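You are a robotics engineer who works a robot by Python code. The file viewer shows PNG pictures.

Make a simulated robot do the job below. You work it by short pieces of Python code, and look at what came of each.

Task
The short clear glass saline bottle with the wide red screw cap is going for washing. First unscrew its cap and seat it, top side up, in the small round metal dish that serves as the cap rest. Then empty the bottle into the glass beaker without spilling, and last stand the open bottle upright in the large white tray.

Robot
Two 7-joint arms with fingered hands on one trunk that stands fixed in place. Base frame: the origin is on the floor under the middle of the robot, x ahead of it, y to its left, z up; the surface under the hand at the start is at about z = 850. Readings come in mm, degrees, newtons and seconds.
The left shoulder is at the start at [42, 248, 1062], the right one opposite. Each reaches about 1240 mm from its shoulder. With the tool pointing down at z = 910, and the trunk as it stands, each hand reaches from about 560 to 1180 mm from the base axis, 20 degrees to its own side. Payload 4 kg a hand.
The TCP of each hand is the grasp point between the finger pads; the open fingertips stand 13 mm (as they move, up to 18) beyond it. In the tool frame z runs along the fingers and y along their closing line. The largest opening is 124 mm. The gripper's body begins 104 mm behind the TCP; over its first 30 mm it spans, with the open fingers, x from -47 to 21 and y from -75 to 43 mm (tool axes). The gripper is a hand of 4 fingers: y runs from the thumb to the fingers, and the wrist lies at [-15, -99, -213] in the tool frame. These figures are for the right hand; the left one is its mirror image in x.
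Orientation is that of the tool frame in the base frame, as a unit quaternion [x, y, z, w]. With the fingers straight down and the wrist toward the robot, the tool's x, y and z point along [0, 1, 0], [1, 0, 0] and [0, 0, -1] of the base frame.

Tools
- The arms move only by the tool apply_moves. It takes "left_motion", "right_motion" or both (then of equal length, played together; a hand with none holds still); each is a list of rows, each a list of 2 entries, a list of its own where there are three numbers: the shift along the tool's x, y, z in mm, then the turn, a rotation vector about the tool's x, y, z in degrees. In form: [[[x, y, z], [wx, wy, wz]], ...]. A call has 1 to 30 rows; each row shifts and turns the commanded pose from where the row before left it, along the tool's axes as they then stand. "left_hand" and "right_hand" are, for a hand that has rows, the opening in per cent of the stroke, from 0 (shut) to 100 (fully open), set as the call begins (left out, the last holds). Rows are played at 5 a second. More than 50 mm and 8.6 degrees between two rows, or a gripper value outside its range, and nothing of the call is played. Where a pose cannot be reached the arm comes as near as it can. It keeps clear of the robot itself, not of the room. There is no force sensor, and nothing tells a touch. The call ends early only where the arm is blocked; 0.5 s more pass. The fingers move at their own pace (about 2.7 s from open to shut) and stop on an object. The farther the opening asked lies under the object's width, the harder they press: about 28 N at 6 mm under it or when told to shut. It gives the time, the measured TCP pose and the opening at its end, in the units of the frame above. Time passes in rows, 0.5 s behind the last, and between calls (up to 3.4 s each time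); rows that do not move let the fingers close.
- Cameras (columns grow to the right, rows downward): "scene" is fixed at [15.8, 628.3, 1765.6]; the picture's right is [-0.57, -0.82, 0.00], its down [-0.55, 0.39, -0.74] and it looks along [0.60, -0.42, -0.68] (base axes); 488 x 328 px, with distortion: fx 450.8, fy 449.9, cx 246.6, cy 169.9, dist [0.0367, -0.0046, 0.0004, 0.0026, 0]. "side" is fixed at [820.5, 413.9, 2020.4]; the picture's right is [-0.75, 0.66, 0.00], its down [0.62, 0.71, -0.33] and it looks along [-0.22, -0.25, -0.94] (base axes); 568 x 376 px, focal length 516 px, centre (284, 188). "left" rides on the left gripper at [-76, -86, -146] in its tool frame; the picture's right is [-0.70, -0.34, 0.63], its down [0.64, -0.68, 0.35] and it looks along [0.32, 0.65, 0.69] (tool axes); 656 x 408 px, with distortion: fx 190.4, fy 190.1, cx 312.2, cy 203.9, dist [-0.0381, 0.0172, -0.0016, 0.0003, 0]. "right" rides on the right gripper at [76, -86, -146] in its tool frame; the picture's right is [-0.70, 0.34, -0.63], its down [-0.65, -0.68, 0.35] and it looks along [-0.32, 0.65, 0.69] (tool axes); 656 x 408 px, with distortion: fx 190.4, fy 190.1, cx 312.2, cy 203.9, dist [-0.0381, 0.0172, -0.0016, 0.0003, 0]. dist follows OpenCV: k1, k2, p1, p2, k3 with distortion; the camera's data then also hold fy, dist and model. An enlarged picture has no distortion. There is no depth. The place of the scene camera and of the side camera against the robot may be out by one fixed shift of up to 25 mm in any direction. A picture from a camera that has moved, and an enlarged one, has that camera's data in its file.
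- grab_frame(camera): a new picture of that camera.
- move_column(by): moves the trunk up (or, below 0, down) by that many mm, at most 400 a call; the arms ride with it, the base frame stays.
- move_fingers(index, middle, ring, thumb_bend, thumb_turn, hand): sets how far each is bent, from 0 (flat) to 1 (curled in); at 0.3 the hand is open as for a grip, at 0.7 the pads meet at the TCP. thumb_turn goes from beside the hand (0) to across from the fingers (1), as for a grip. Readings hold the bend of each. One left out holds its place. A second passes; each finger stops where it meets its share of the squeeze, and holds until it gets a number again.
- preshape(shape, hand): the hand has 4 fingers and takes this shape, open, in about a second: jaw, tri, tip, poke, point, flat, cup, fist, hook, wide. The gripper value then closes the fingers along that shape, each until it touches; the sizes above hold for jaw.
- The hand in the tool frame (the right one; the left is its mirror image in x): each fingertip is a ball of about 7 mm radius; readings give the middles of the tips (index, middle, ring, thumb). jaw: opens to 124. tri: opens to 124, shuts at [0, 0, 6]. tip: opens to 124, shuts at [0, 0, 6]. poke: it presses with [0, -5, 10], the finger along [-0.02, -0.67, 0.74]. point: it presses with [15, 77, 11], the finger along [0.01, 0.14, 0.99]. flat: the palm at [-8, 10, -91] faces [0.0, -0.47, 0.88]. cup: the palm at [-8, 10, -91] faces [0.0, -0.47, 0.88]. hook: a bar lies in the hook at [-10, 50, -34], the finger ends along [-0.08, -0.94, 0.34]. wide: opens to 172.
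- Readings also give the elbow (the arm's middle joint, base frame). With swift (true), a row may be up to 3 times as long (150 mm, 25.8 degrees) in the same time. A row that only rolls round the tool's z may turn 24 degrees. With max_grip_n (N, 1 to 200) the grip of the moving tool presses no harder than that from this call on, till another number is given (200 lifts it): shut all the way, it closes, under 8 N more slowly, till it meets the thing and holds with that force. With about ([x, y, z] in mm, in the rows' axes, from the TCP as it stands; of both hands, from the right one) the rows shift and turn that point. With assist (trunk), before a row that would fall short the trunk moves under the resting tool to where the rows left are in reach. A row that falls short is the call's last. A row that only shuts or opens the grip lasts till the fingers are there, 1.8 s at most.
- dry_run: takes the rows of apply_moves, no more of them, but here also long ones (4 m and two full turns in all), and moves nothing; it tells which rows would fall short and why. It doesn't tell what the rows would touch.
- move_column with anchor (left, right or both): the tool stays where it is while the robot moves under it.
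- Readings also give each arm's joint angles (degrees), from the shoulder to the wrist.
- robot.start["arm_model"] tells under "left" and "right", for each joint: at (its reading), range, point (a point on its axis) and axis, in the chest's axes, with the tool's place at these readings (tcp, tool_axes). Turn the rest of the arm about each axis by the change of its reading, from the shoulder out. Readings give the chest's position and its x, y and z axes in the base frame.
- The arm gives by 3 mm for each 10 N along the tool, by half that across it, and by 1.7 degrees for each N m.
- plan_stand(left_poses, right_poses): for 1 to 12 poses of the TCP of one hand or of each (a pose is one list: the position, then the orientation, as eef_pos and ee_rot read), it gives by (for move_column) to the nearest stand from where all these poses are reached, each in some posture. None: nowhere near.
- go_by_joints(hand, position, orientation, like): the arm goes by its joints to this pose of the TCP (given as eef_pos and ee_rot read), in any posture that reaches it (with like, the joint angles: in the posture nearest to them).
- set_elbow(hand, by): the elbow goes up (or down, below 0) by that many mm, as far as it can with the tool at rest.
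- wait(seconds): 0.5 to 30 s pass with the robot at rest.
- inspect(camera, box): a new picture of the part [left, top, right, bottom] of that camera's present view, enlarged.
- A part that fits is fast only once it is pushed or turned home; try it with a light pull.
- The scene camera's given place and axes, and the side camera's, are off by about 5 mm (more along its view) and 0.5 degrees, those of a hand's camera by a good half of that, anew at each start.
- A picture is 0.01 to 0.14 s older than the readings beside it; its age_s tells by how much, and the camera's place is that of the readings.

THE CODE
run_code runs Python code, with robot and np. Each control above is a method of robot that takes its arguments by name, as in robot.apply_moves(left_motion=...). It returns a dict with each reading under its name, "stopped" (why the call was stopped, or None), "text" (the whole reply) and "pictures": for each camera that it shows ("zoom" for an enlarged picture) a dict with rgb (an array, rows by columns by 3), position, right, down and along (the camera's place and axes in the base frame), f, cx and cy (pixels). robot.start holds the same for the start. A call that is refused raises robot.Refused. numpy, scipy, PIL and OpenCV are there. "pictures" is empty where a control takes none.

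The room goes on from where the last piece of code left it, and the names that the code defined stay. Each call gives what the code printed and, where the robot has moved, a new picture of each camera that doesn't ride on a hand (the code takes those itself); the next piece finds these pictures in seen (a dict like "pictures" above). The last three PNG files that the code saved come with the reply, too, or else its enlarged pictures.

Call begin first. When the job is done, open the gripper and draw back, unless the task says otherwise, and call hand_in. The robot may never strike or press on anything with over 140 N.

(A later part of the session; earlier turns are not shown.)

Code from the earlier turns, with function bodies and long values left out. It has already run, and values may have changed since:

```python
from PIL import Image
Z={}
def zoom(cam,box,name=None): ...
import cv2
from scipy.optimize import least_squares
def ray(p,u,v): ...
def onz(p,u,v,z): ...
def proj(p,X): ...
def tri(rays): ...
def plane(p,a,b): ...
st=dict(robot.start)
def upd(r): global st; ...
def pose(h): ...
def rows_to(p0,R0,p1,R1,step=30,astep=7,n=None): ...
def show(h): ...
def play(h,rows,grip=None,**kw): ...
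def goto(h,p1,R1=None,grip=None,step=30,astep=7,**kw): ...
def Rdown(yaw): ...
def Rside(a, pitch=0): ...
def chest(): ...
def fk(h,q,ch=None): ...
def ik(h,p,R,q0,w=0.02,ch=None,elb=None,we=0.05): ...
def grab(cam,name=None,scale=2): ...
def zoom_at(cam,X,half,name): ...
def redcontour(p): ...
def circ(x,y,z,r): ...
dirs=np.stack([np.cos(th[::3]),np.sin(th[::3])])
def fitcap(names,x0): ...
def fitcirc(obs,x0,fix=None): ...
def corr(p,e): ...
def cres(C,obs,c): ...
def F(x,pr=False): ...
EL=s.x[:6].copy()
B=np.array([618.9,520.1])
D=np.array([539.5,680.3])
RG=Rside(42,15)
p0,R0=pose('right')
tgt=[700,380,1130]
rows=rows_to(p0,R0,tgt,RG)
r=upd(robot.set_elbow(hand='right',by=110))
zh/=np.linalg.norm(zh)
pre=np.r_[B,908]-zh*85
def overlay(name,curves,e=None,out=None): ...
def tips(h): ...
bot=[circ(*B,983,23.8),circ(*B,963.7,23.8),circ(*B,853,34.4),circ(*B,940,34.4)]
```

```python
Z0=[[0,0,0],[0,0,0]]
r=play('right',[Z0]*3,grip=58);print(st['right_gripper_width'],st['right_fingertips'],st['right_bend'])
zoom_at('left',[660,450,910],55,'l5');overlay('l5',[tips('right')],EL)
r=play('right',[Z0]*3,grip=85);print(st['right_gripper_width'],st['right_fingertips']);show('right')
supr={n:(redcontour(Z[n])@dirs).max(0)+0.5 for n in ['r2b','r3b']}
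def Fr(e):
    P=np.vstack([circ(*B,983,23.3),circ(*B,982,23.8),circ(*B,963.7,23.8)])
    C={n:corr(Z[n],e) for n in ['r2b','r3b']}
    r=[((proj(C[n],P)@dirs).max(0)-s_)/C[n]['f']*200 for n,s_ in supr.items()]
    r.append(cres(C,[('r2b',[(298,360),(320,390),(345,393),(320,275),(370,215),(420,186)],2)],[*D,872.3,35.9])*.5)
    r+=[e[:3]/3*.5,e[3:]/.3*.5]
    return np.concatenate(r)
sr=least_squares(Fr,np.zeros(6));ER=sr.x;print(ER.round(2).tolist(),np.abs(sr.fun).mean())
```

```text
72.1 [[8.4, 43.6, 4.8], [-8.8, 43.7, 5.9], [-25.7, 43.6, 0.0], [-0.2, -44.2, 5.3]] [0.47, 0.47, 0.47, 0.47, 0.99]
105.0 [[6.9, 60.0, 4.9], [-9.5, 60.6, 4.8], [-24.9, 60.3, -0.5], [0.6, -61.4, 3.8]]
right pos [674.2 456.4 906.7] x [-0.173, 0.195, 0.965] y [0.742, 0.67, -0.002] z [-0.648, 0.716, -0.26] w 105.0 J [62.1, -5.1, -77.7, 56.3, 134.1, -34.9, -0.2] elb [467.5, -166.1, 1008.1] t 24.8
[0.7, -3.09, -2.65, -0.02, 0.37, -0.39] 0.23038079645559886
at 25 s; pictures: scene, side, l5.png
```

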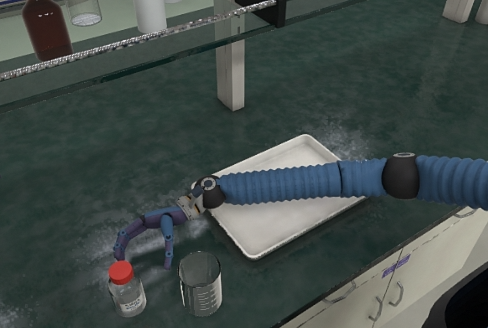

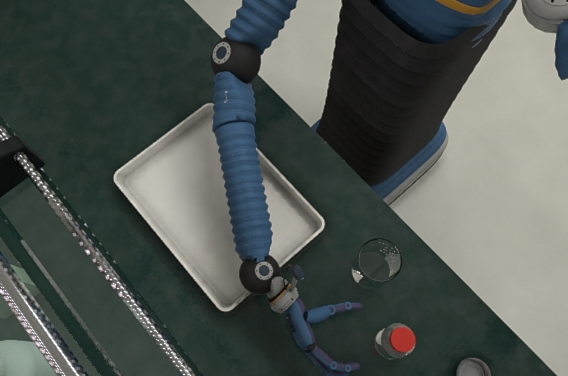

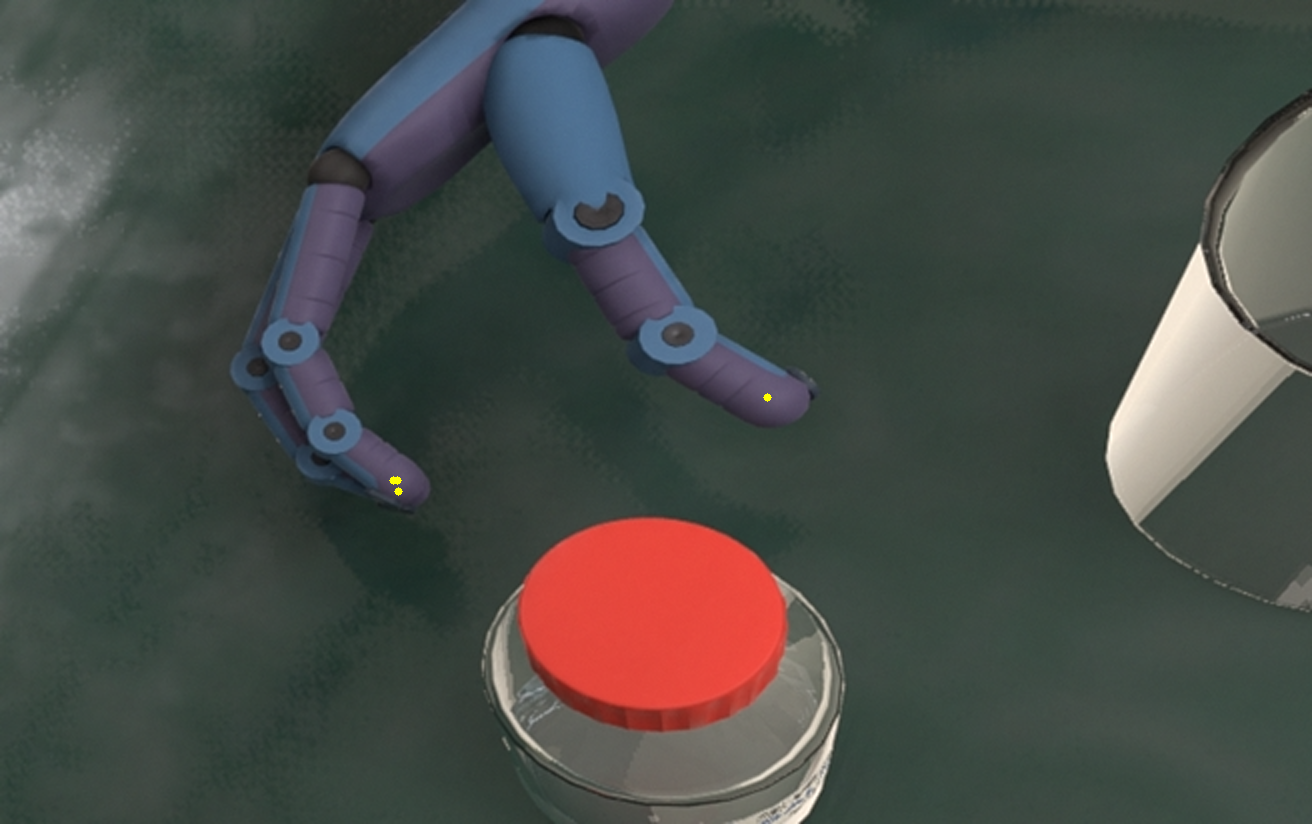

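```python
def ontool(name,h,uv,x,e,P=None,sc=2):
    p,R=P or pose(h);o,d=ray(corr(Z[name],e),(uv[0]+.5)/sc-.5,(uv[1]+.5)/sc-.5)
    o=R.inv().apply(o-p);d=R.inv().apply(d);return o+d*(x-o[0])/d[0]
for lab,uv,x in [('idx MCP',(338,170),14),('idx PIP',(290,341),17),('idx DIP',(334,431),16),('idx tip',(402,480),8),('th MCP',(598,208),13),('th IP',(678,334),11),('th tip',(775,395),0),('th base',(548,35),10),('th IP inner',(632,358),0),('th dist inner',(745,415),0),('th prox inner',(575,265),0),('palm',(420,180),5),('palm2',(485,120),5)]:
    print('w72',lab,ontool('l5','right',uv,x,EL))
for lab,uv,x in [('idx MCP',(302,78),14),('idx PIP',(232,247),17),('idx DIP',(238,345),16),('th MCP',(655,76),13),('th IP',(775,183),11),('th tip',(855,262),0)]:
    print('w124',lab,ontool('l4','right',uv,x,EL))
```

```text
w72 idx MCP [ 14.   32.5 -94.7]
w72 idx PIP [ 17.   58.2 -44.8]
w72 idx DIP [ 16.   54.1 -13.2]
w72 idx tip [ 8.  41.4  5.4]
w72 th MCP [ 13.  -23.4 -57.4]
w72 th IP [ 11.  -30.2 -16. ]
w72 th tip [  0.  -45.9   5.3]
w72 th base [  10.   -26.7 -114. ]
w72 th IP inner [  0.  -20.2 -14.8]
w72 th dist inner [  0.  -38.6   8.8]
w72 th prox inner [  0.  -15.3 -46.3]
w72 palm [  5.   13.3 -85.6]
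w72 palm2 [  5.   -6.5 -97.1]
w124 idx MCP [ 14.   32.4 -94.9]
w124 idx PIP [ 17.   63.6 -47.8]
w124 idx DIP [ 16.   69.8 -16.7]
w124 th MCP [ 13.  -44.9 -60.6]
w124 th IP [ 11.  -59.6 -22.6]
w124 th tip [  0.  -70.1   1.5]
at 25 s; pictures: none, as the robot has not moved
```

```python
yh=RG.apply([0,1,0])
G=np.r_[B,907]-5*yh+12*zh
play('right',[Z0]*2,grip=100)
goto('right',G-zh*30,RG,step=15)
goto('right',G,RG,step=8)
print(G)
zoom_at('left',[630,500,920],50,'l6');overlay('l6',bot[:2]+[tips('right')],EL)
zoom_at('right',[619,520,920],100,'r6');overlay('r6',bot+[tips('right')],ER)
```

```text
right pos [627.8 503.1 908.5] x [-0.173, 0.195, 0.965] y [0.742, 0.67, -0.002] z [-0.648, 0.716, -0.26] w 115.9 J [62.0, -7.3, -81.0, 59.4, 132.7, -29.1, 3.1] elb [465.1, -141.4, 1007.0] t 31.8
right pos [607.3 524.8 907.8] x [-0.173, 0.195, 0.965] y [0.742, 0.67, -0.002] z [-0.648, 0.716, -0.26] w 115.9 J [62.1, -8.6, -82.7, 60.2, 132.5, -26.6, 4.1] elb [461.2, -133.3, 1010.2] t 33.1
[607.2 525.7 907. ]
at 36 s; pictures: scene, side, l6.png, r6.png
```

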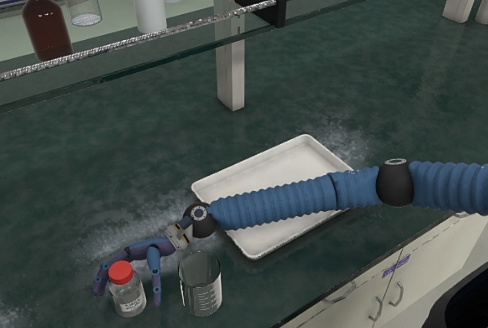

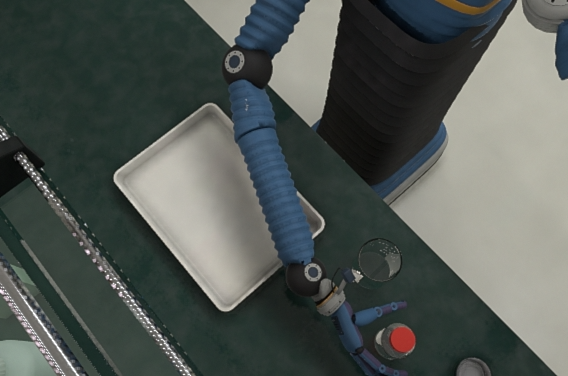

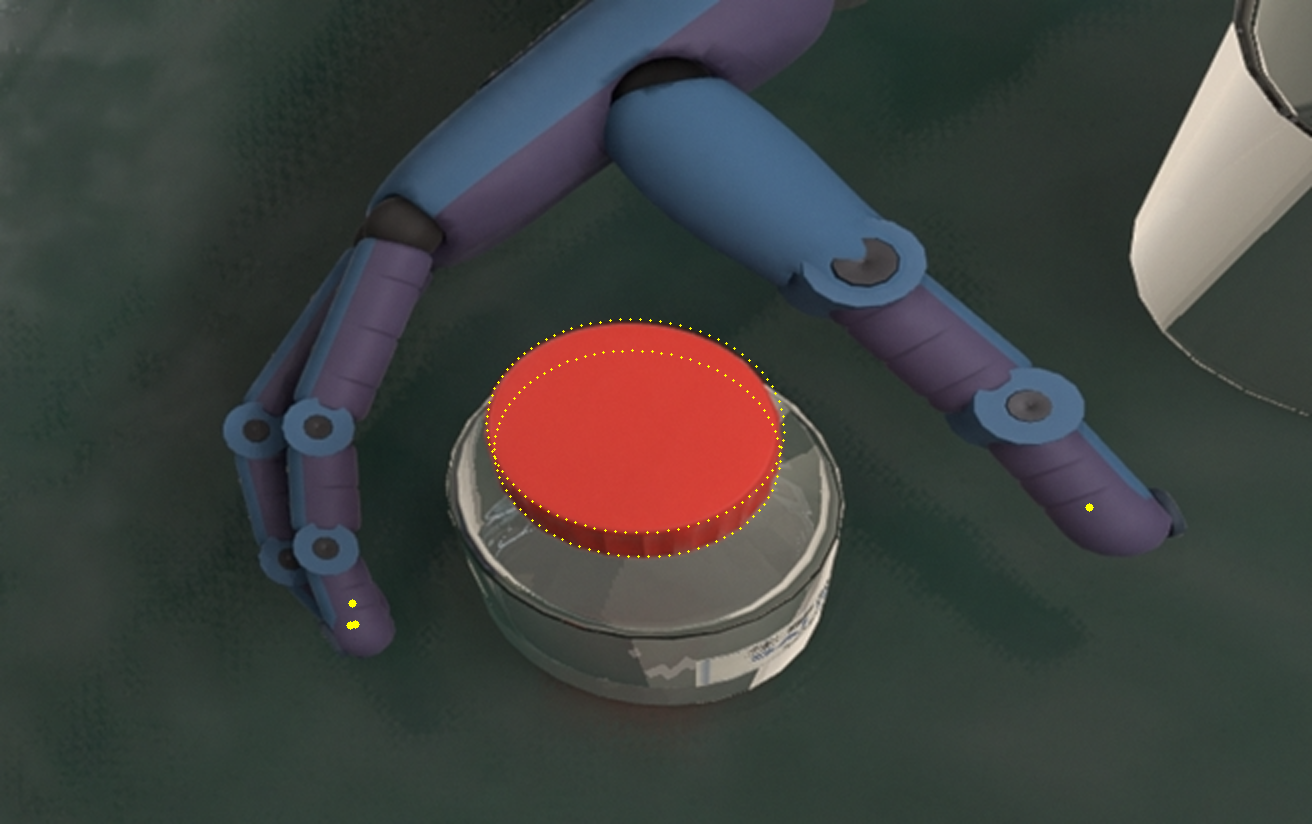

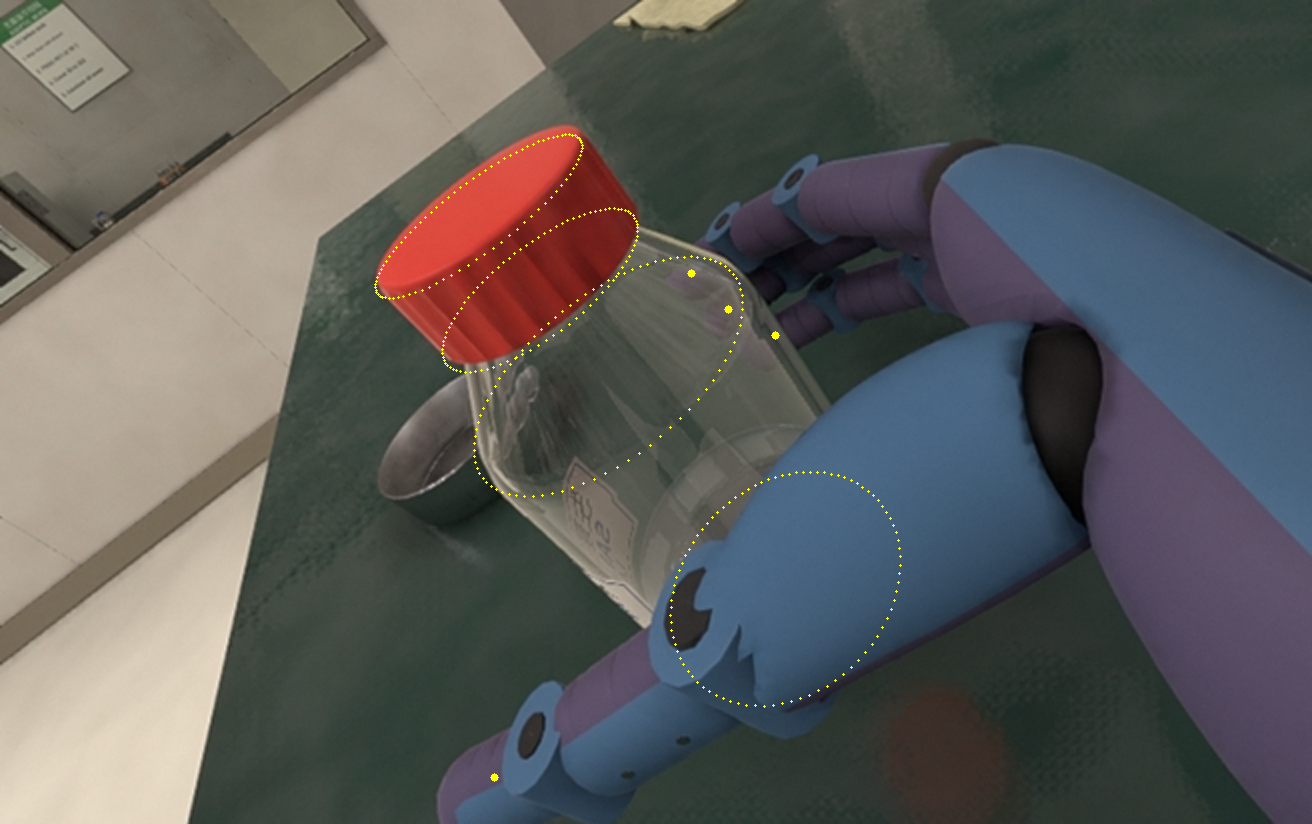

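```python
r=upd(robot.wait(seconds=0.5));show('right');print(st['right_fingertips'])
r=play('right',[Z0]*3,grip=76);show('right');print(st['right_fingertips'],st['right_bend'])
r=play('right',[Z0]*10,grip=0);show('right');print(st['right_fingertips'],st['right_bend']);print(r['text'][:300])
zoom_at('left',[630,500,920],50,'l7');overlay('l7',bot[:3]+[tips('right')],EL)
zoom_at('right',[619,520,920],100,'r7');overlay('r7',bot+[tips('right')],ER)
```

```text
right pos [607.4 524.6 907.8] x [-0.173, 0.195, 0.965] y [0.742, 0.67, -0.002] z [-0.648, 0.716, -0.26] w 115.9 J [62.1, -8.6, -82.7, 60.2, 132.5, -26.6, 4.1] elb [461.2, -133.3, 1010.2] t 38.2
[[7.8, 69.0, 5.0], [-9.0, 69.2, 5.2], [-25.3, 69.7, -0.1], [-0.2, -67.7, 0.3]]
right pos [607.4 524.6 907.8] x [-0.173, 0.195, 0.965] y [0.742, 0.67, -0.002] z [-0.648, 0.716, -0.26] w 93.3 J [62.1, -8.6, -82.7, 60.2, 132.5, -26.6, 4.1] elb [461.2, -133.3, 1010.2] t 39.8
[[8.1, 54.6, 4.8], [-9.2, 53.9, 4.8], [-25.2, 55.8, 0.1], [0.4, -54.8, 4.1]] [0.39, 0.4, 0.39, 0.39, 0.99]
right pos [607.1 524.3 908.1] x [-0.175, 0.19, 0.966] y [0.743, 0.669, 0.003] z [-0.646, 0.719, -0.258] w 77.9 J [61.9, -8.5, -82.5, 60.2, 132.5, -26.7, 3.9] elb [458.7, -133.9, 1009.2] t 42.7
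[[7.8, 40.7, 4.4], [-8.8, 42.0, 4.5], [-25.3, 46.3, -0.4], [0.1, -43.2, 7.4]] [0.49, 0.47, 0.45, 0.42, 1.0]
t: 42.7
left_eef_pos: [659.7, 679.8, 1241.4]
left_ee_rot: [0.819, 0.574, -0.001, 0.001]
left_gripper_width: 123.8
left_shape: jaw
left_bend: [0.3, 0.3, 0.3, 0.3, 0.98]
left_fingertips: [[-8.2, 68.4, 5.2], [8.7, 69.1, 5.2], [25.8, 69.9, 0.5], [0.0, -69.1, 0.8]]
left_joint angles: [55.4, 70.6, -17.1,
at 43 s; pictures: scene, side, l7.png, r7.png
```

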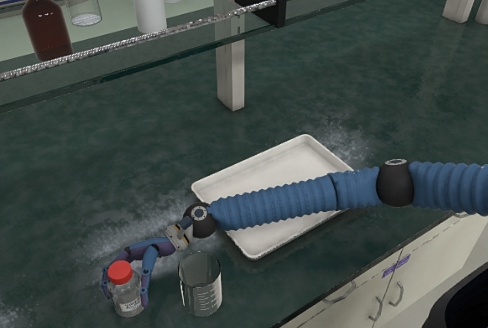

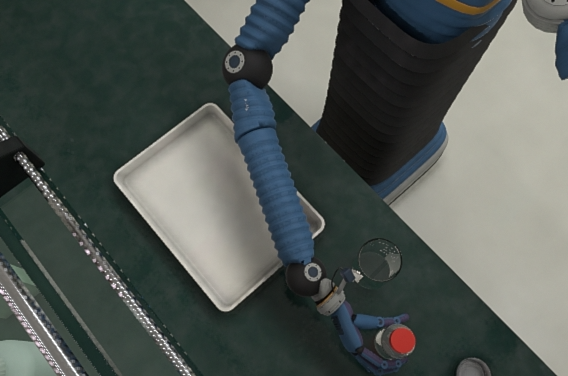

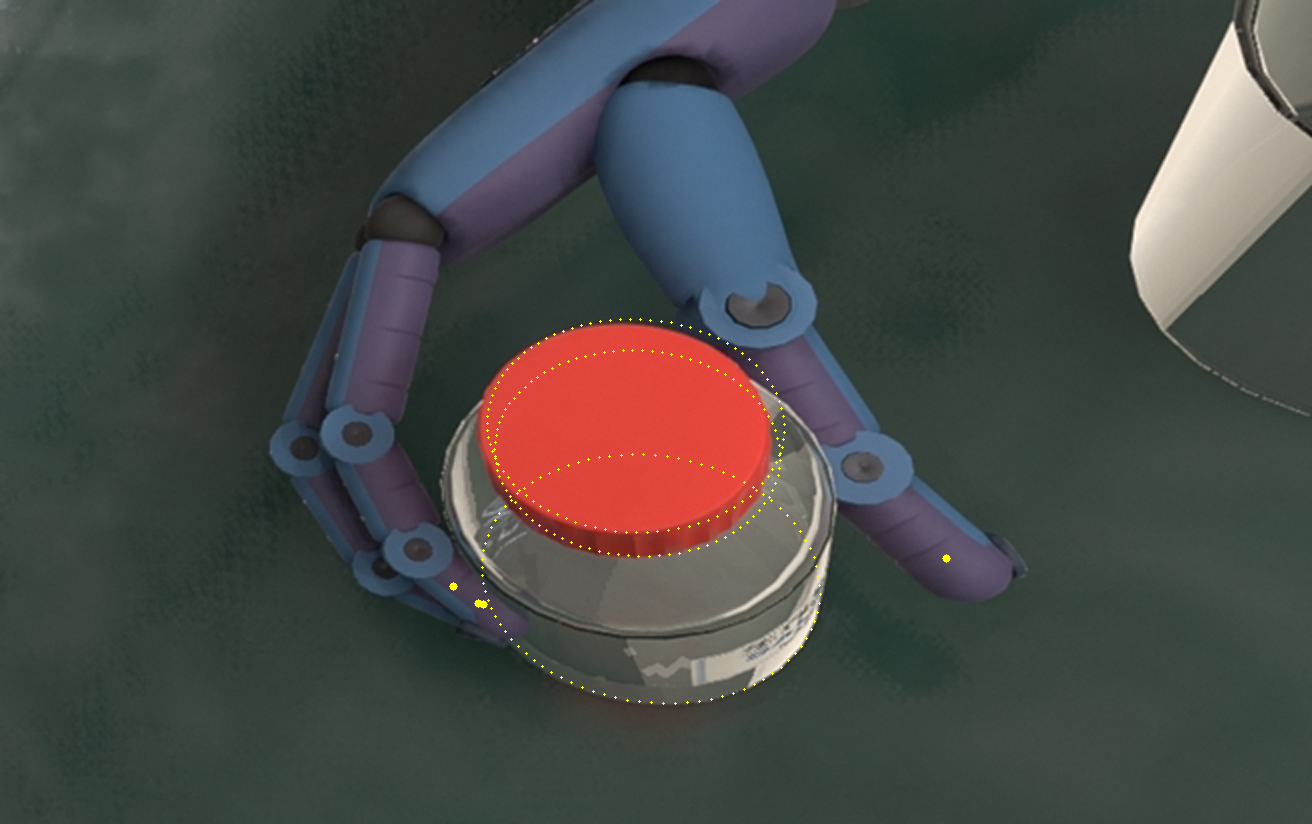

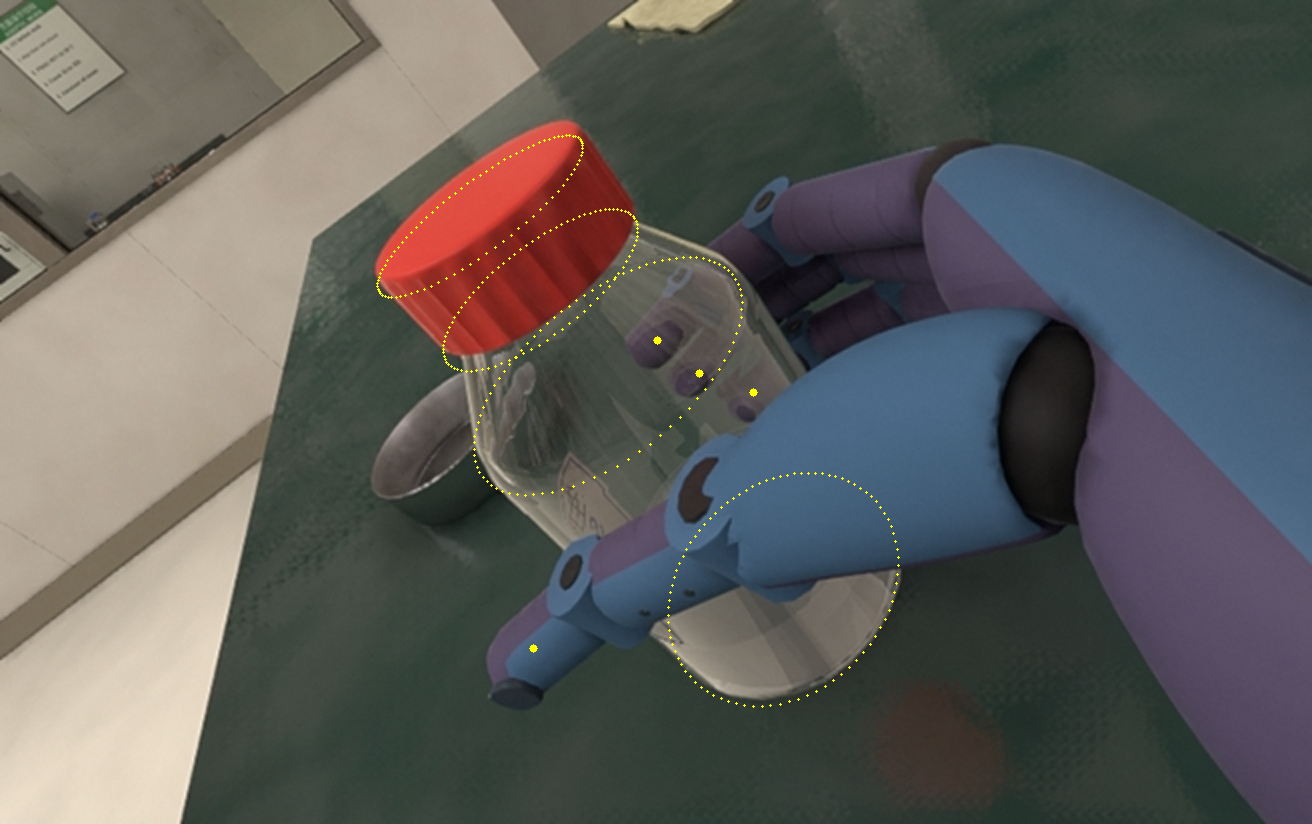

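```python
B2=B+np.array([1.0,0.9])
goto('left',np.r_[B2,1100],Rdown(0))
r=upd(robot.preshape(shape='tri',hand='left'));print(st['left_fingertips'],st['left_bend'])
goto('left',np.r_[B2,1020],Rdown(0),step=20)
play('left',[Z0]*8,grip=38);show('left');print(st['left_fingertips'],st['left_bend'])
zoom_at('right',np.r_[B2,1030],90,'r8');overlay('r8',[tips('left')],ER)
zoom_at('left',np.r_[B2,1010],70,'l8');overlay('l8',[tips('left'),circ(*B2,983,23.8)],EL)
```

```text
left pos [ 621.1  522.6 1098.1] x [0.001, 1.0, 0.004] y [1.0, -0.001, 0.007] z [0.007, 0.004, -1.0] w 123.8 J [34.9, 75.5, -18.2, 117.7, 66.4, -78.6, 31.7] elb [121.2, 752.0, 1151.9] t 45.5
[[-9.8, 68.9, 5.1], [8.7, 69.1, 5.2], [24.1, -10.8, -61.3], [0.0, -69.1, 0.8]] [0.3, 0.3, 0.92, 0.3, 0.98]
left pos [ 621.2  520.  1020.1] x [0.003, 1.0, -0.004] y [1.0, -0.003, -0.001] z [-0.001, -0.004, -1.0] w 123.8 J [26.4, 77.0, -19.2, 118.3, 62.6, -70.2, 33.9] elb [99.7, 756.3, 1151.2] t 47.8
left pos [ 620.7  519.6 1020.3] x [0.003, 1.0, -0.006] y [1.0, -0.003, -0.003] z [-0.003, -0.006, -1.0] w 47.4 J [26.4, 76.9, -19.2, 118.2, 62.6, -70.2, 33.8] elb [100.4, 751.1, 1147.2] t 51.3
[[-8.9, 30.4, 4.9], [7.0, 31.0, 5.2], [23.6, -10.6, -66.9], [0.4, -32.1, 7.5]] [0.55, 0.55, 0.95, 0.55, 1.0]
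at 51 s; pictures: scene, side, r8.png, l8.png
```

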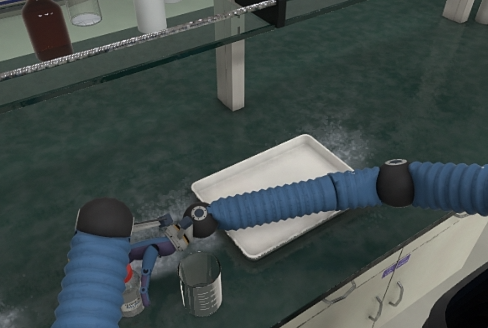

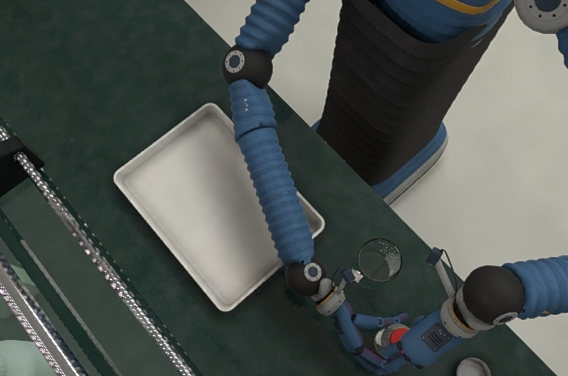

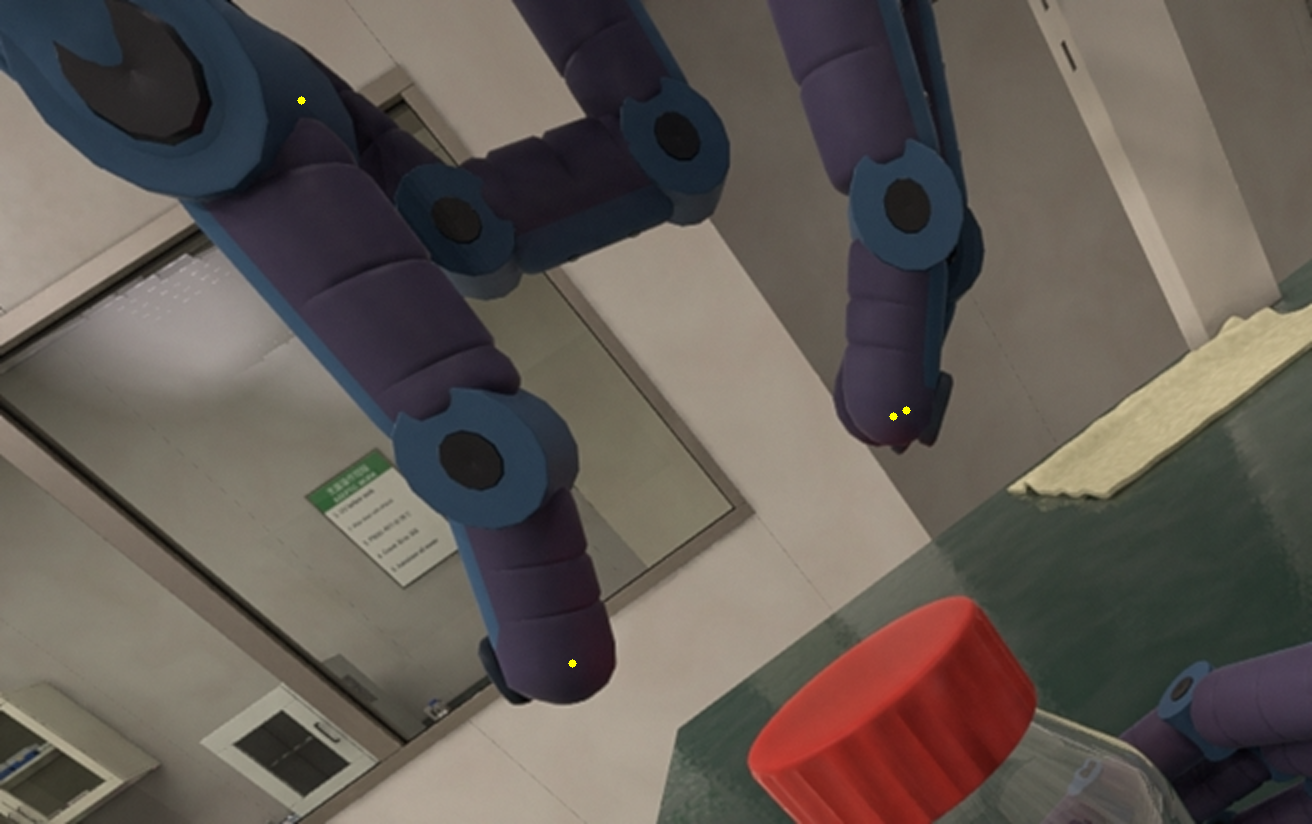

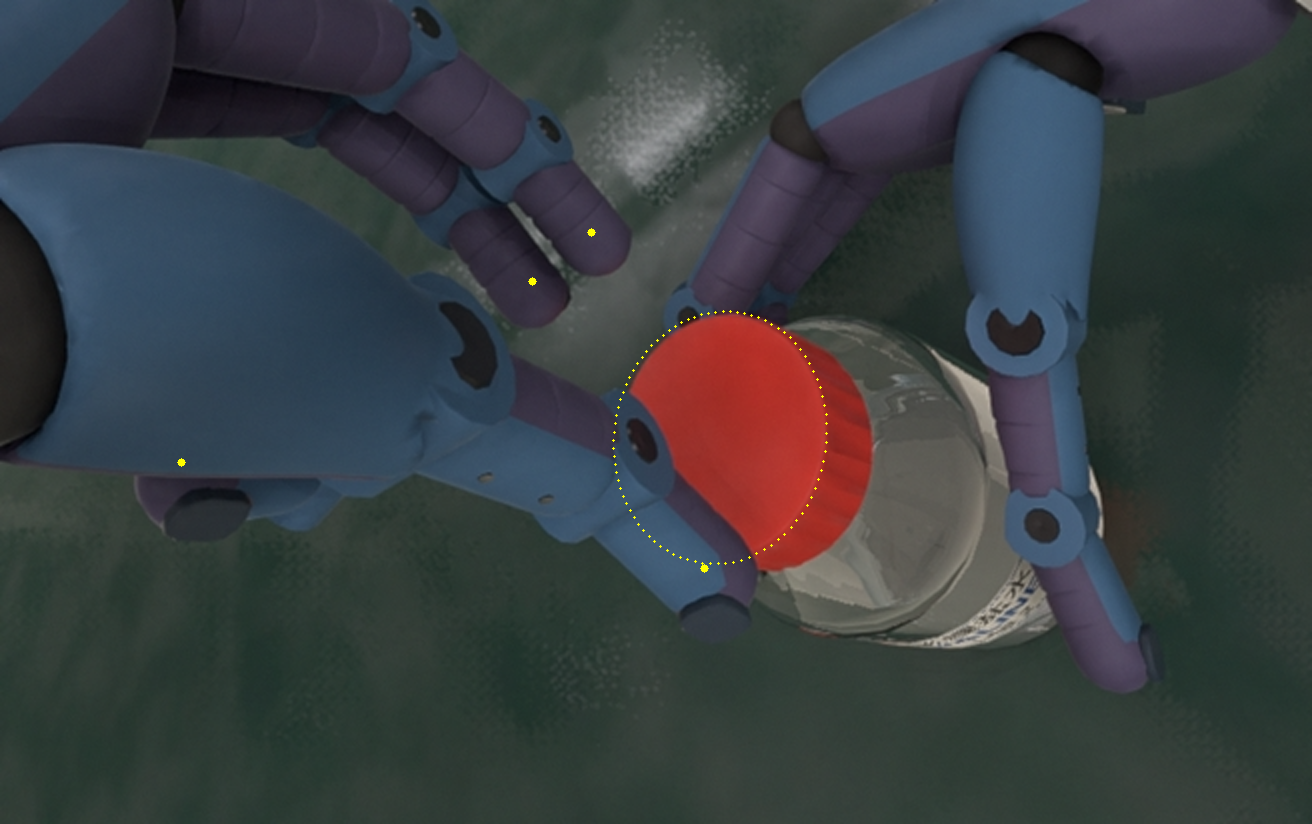

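```python
for lab,uv,x in [('th MCP',(135,80),-12),('th IP',(472,460),-10),('th tip c',(558,648),0),('th tip in',(615,655),0),('th tip low',(560,704),0),('th tip low2',(600,688),0),('th dist in',(587,555),0),('th dist in2',(570,492),0),('th IP in',(578,455),6),('th nail',(512,702),0),('th nail2',(482,650),0),('idx DIP',(907,205),-16),('idx tip c',(885,398),-8),('idx tip in',(840,395),-8),('idx tip low',(890,447),-8),('idx tip low2',(852,428),-8),('nail',(932,443),-8),('nail2',(952,378),-8)]:
    print(lab,ontool('r8','left',uv,x,ER))
```

```text
th MCP [-12.  -18.9 -60.2]
th IP [-10.  -20.4 -18.8]
th tip c [  0.  -31.9   4.7]
th tip in [  0.  -26.5   9.9]
th tip low [  0.  -37.5  11.1]
th tip low2 [  0.  -31.6  12.5]
th dist in [  0.  -19.5  -3.1]
th dist in2 [  0.  -15.3 -10.8]
th IP in [  6.  -11.7 -14.4]
th nail [  0.  -42.2   7.1]
th nail2 [  0.  -39.8  -0.8]
idx DIP [-16.   43.9 -14.9]
idx tip c [-8.  28.9  2.1]
idx tip in [-8.  23.6 -1.5]
idx tip low [-8.  25.5  7.8]
idx tip low2 [-8.  22.4  2.8]
nail [-8.  31.2 10.7]
nail2 [-8.  39.1  5. ]
at 51 s; pictures: none, as the robot has not moved
```

```python
def cappose(yaw,z,off=3.0,C=None):
    R=Rdown(yaw);C=B2 if C is None else C
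    return np.r_[C,z]-off*R.apply([0,1,0]),R
p,R=cappose(-60,1015)
goto('left',p,R,grip=62)
p0,R0=pose('left')
print(robot.dry_run(left_motion=[[[0,0,40],[0,0,0]]]+[[[0,0,0],[0,0,-10]]]*17)['text'])
p,R=cappose(-60,990);goto('left',p,R,step=10)
p,R=cappose(-60,975);goto('left',p,R,step=6)
zoom_at('right',np.r_[B2,975],80,'r9');overlay('r9',[tips('left'),circ(*B2,983,23.8)],ER)
zoom_at('left',np.r_[B2,983],60,'l9');overlay('l9',[tips('left'),circ(*B2,983,23.8)],EL)
```

```text
left pos [ 617.8  524.8 1015.4] x [0.863, 0.506, -0.0] y [0.506, -0.863, -0.006] z [-0.004, 0.005, -1.0] w 76.4 J [30.1, 71.9, -18.4, 104.7, 100.0, -76.4, -38.9] elb [125.8, 738.3, 1116.3] t 54.2
every row is in reach
left fingertips at the last pose, as now bent (base frame): [[611.0, 569.0, 970.0], [595.0, 564.0, 970.0], [599.0, 505.0, 1042.0], [634.0, 481.0, 970.0]]
left pos [618.2 522.9 989.2] x [0.867, 0.499, 0.001] y [0.499, -0.867, 0.004] z [0.003, -0.003, -1.0] w 76.4 J [27.7, 71.6, -18.4, 104.5, 99.7, -74.2, -40.8] elb [122.5, 738.1, 1109.7] t 55.8
left pos [619.2 524.2 973.9] x [0.867, 0.499, 0.001] y [0.499, -0.867, 0.004] z [0.003, -0.003, -1.0] w 76.4 J [26.5, 71.4, -18.6, 104.1, 99.3, -73.2, -41.7] elb [119.9, 737.4, 1107.0] t 56.9
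at 57 s; pictures: scene, side, r9.png, l9.png
```

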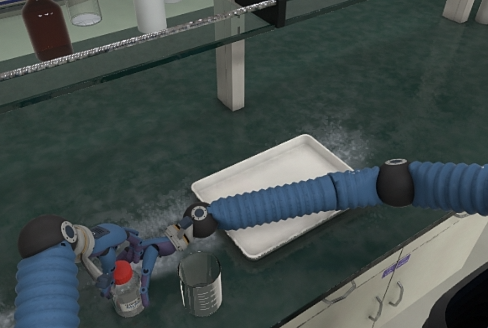

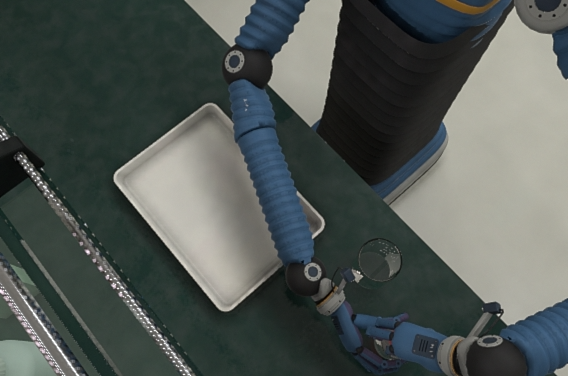

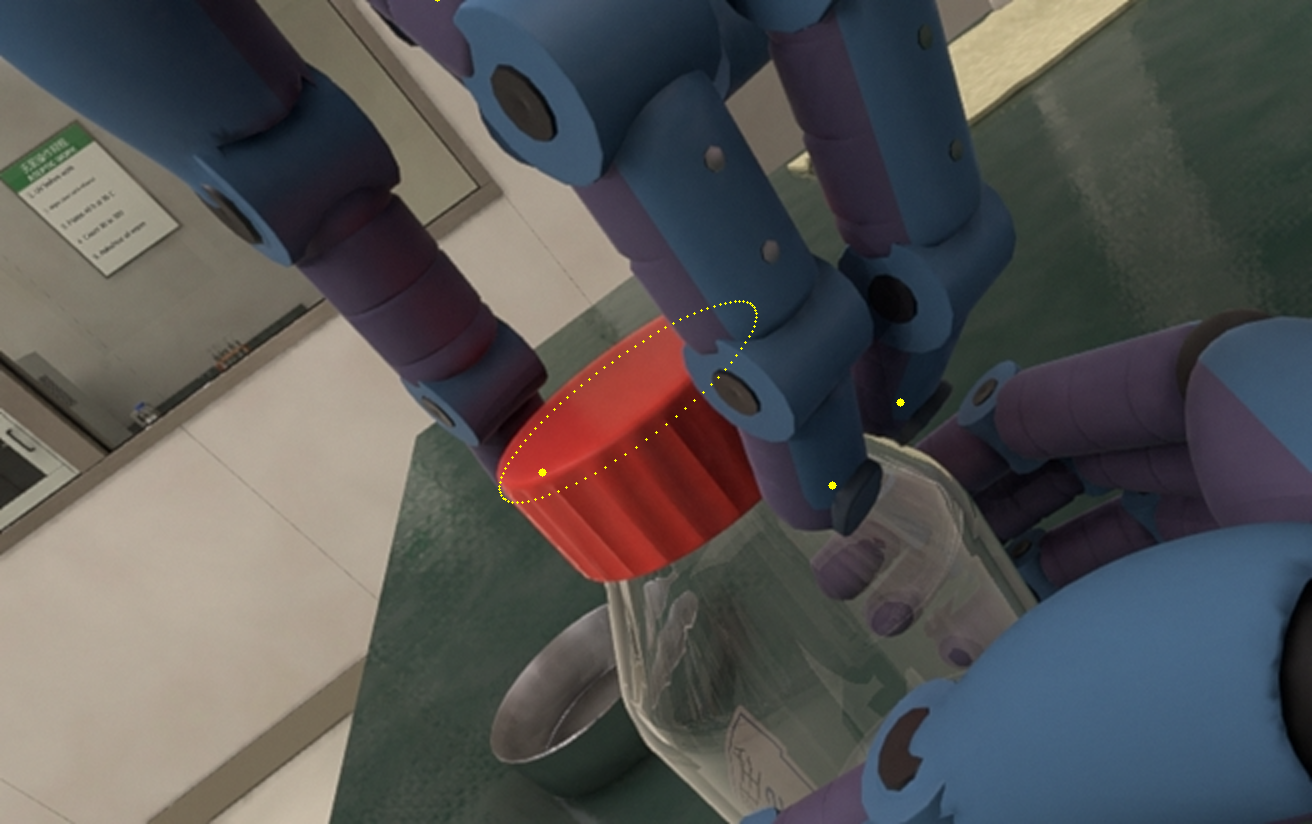

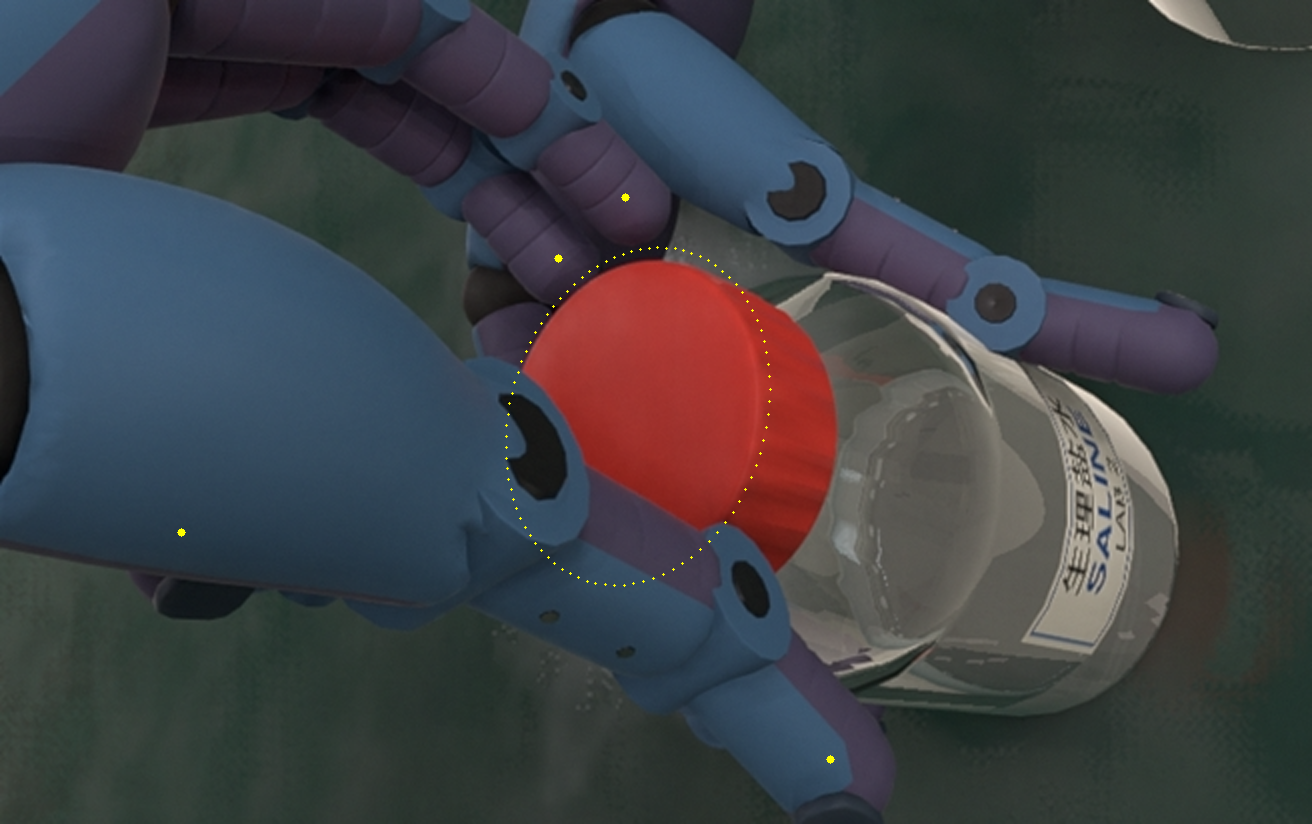

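```python
camT={'left':dict(position=np.array([-76,-86,-146.]),right=np.array([-0.696,-0.338,0.634]),down=np.array([0.645,-0.682,0.345]),along=np.array([0.316,0.649,0.692])),
      'right':dict(position=np.array([76,-86,-146.]),right=np.array([-0.696,0.338,-0.634]),down=np.array([-0.645,-0.682,0.345]),along=np.array([-0.316,0.649,0.692]))}
def toolcam(name,h):
    q=dict(Z[name]);q.update(camT[h]);return corr(q,EL if h=='left' else ER)
def cap_in_tool(name,a0=-130,a1=15,z=None):
    c=toolcam(name,'left');an=np.radians(np.arange(a0,a1,5.));dd=np.stack([np.cos(an),np.sin(an)])
    s_=(redcontour(Z[name])@dd).max(0)+.5
    def f(x):
        zz=x[2] if z is None else z
        P=np.vstack([circ(x[0],x[1],zz,23.3),circ(x[0],x[1],zz+1,23.8),circ(x[0],x[1],zz+19.3,23.8)])
        return ((proj(c,P)@dd).max(0)-s_)/c['f']*170
    s=least_squares(f,[0,3,-8.]);return s.x,round(np.abs(s.fun).mean(),2)
print(cap_in_tool('l9'),cap_in_tool('l9',z=-9),cap_in_tool('l9',z=-7))
print(cap_in_tool('l8',-130,60),cap_in_tool('l8',-130,60,z=37))
p,R=pose('left');print(R.inv().apply(np.r_[B2,983]-p), R.inv().apply(Z['l9']['position']-p))
```

```text
(array([ 0.6,  3.1, -7.6]), np.float64(0.06)) (array([ 0.1,  2.1, -8. ]), np.float64(0.08)) (array([ 0.8,  3.5, -8. ]), np.float64(0.07))
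(array([ 1.1, -0.2, 38. ]), np.float64(0.07)) (array([ 0.9, -0.6, -8. ]), np.float64(0.07))
[-1.   3.2 -9.1] [ -75.6  -85.9 -146.9]
at 57 s; pictures: none, as the robot has not moved
```

```python
play('left',[Z0]*9,grip=0);show('left');print(st['left_fingertips'],st['left_bend'])
zoom_at('left',np.r_[B2,983],60,'l10');print(cap_in_tool('l10'))
zoom_at('right',np.r_[B2,960],90,'r10')
play('left',[[[0,0,-0.03],[0,0,-4]]]*10,about=[0.5,3,0]);show('left');show('right')
zoom_at('left',np.r_[B2,983],60,'l11');print(cap_in_tool('l11'))
zoom_at('right',np.r_[B2,960],90,'r11')
def pair(a,b,out):
    Image.fromarray(np.hstack([Z[a]['rgb'],Z[b]['rgb']])).save(out+'.png')
import os
for n in('l10','r10','l11','r11'):os.remove(n+'.png')
pair('l10','l11','pl');pair('r10','r11','pr')
```

```text
left pos [617.6 523.8 976.7] x [0.868, 0.497, 0.001] y [0.497, -0.868, 0.004] z [0.003, -0.003, -1.0] w 49.0 J [26.5, 71.4, -18.5, 104.1, 99.4, -73.3, -41.7] elb [119.9, 737.4, 1107.0] t 59.7
[[-9.3, 31.3, 5.2], [9.5, 31.4, 5.1], [23.9, -5.7, -78.7], [0.2, -29.5, 8.6]] [0.54, 0.54, 1.0, 0.54, 1.0]
(array([ 0.7,  5.3, -5.8]), np.float64(0.06))
left pos [617.9 520.2 978. ] x [0.353, 0.936, -0.007] y [0.936, -0.353, 0.003] z [0.0, -0.007, -1.0] w 41.4 J [20.6, 78.0, -18.1, 114.4, 75.5, -59.6, 8.2] elb [85.9, 752.1, 1150.7] t 62.2
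right pos [605.6 523.8 909.2] x [-0.171, 0.196, 0.966] y [0.736, 0.677, -0.007] z [-0.655, 0.71, -0.26] w 79.2 J [62.3, -9.1, -82.6, 59.2, 132.6, -27.7, 4.1] elb [459.3, -132.3, 1013.5] t 62.2
(array([ 28.3, -24.9, -18.9]), np.float64(1.28))
at 62 s; pictures: scene, side, pl.png, pr.png
```

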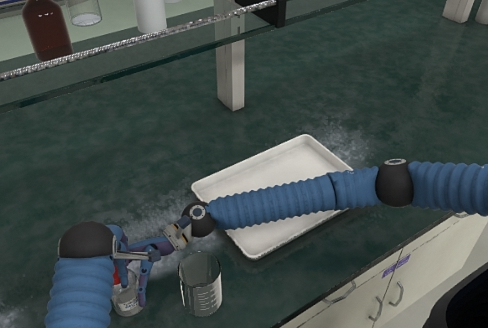

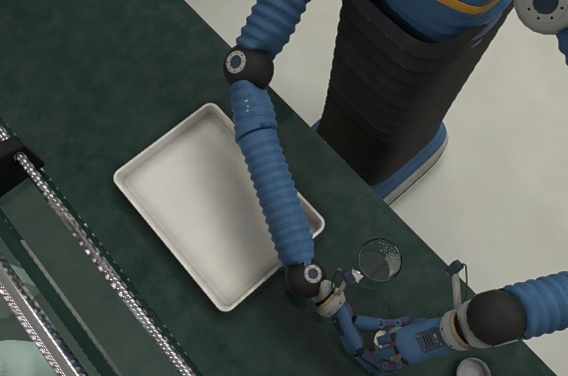

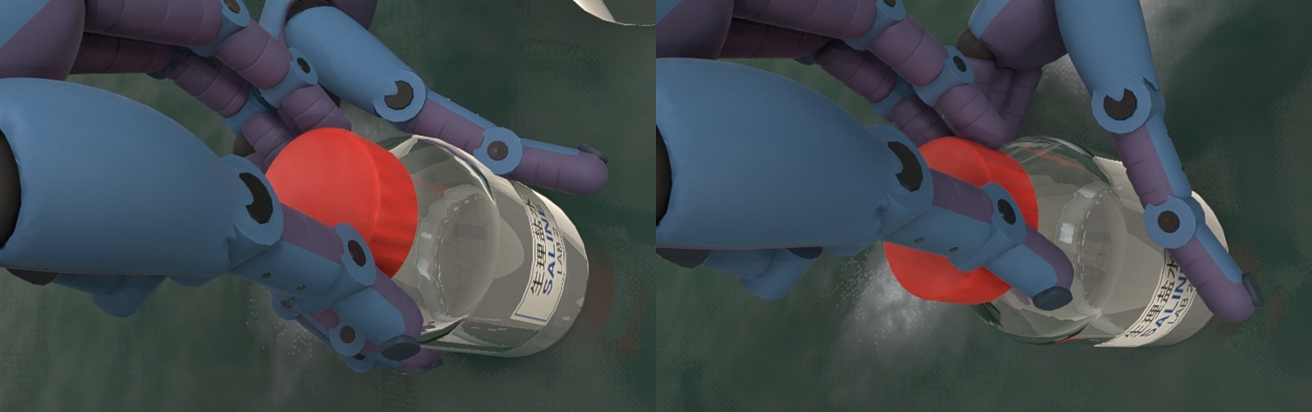

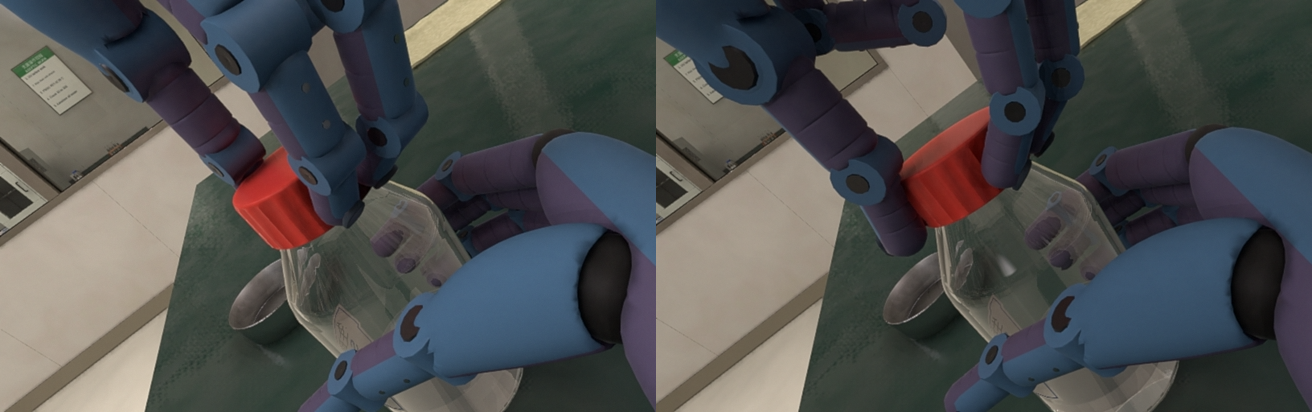

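```python
r=upd(robot.wait(seconds=0.5));print(st['left_fingertips'],st['left_bend'],st['right_fingertips'],st['right_bend'])
zoom_at('right',np.r_[B2,940],100,'r12');overlay('r12',[tips('left'),circ(*B2,983,23.8),circ(*B2,853,34.4)],ER)
zoom_at('left',np.r_[B2,960],60,'l12');overlay('l12',[tips('left'),circ(*B2,983,23.8),circ(*B2,853,34.4)],EL)
zoom_at('scene',np.r_[B2,930],40,'s12')
```

```text
[[-8.7, 23.4, 3.8], [8.8, 33.7, 5.1], [23.9, -5.7, -78.7], [-1.5, -23.6, 7.7]] [0.6, 0.53, 1.0, 0.59, 1.0] [[8.2, 42.2, 6.8], [-9.4, 44.3, 6.2], [-25.6, 47.9, 0.7], [2.1, -40.4, 6.6]] [0.47, 0.46, 0.44, 0.46, 0.99]
at 63 s; pictures: scene, side, r12.png, l12.png, s12.png
```

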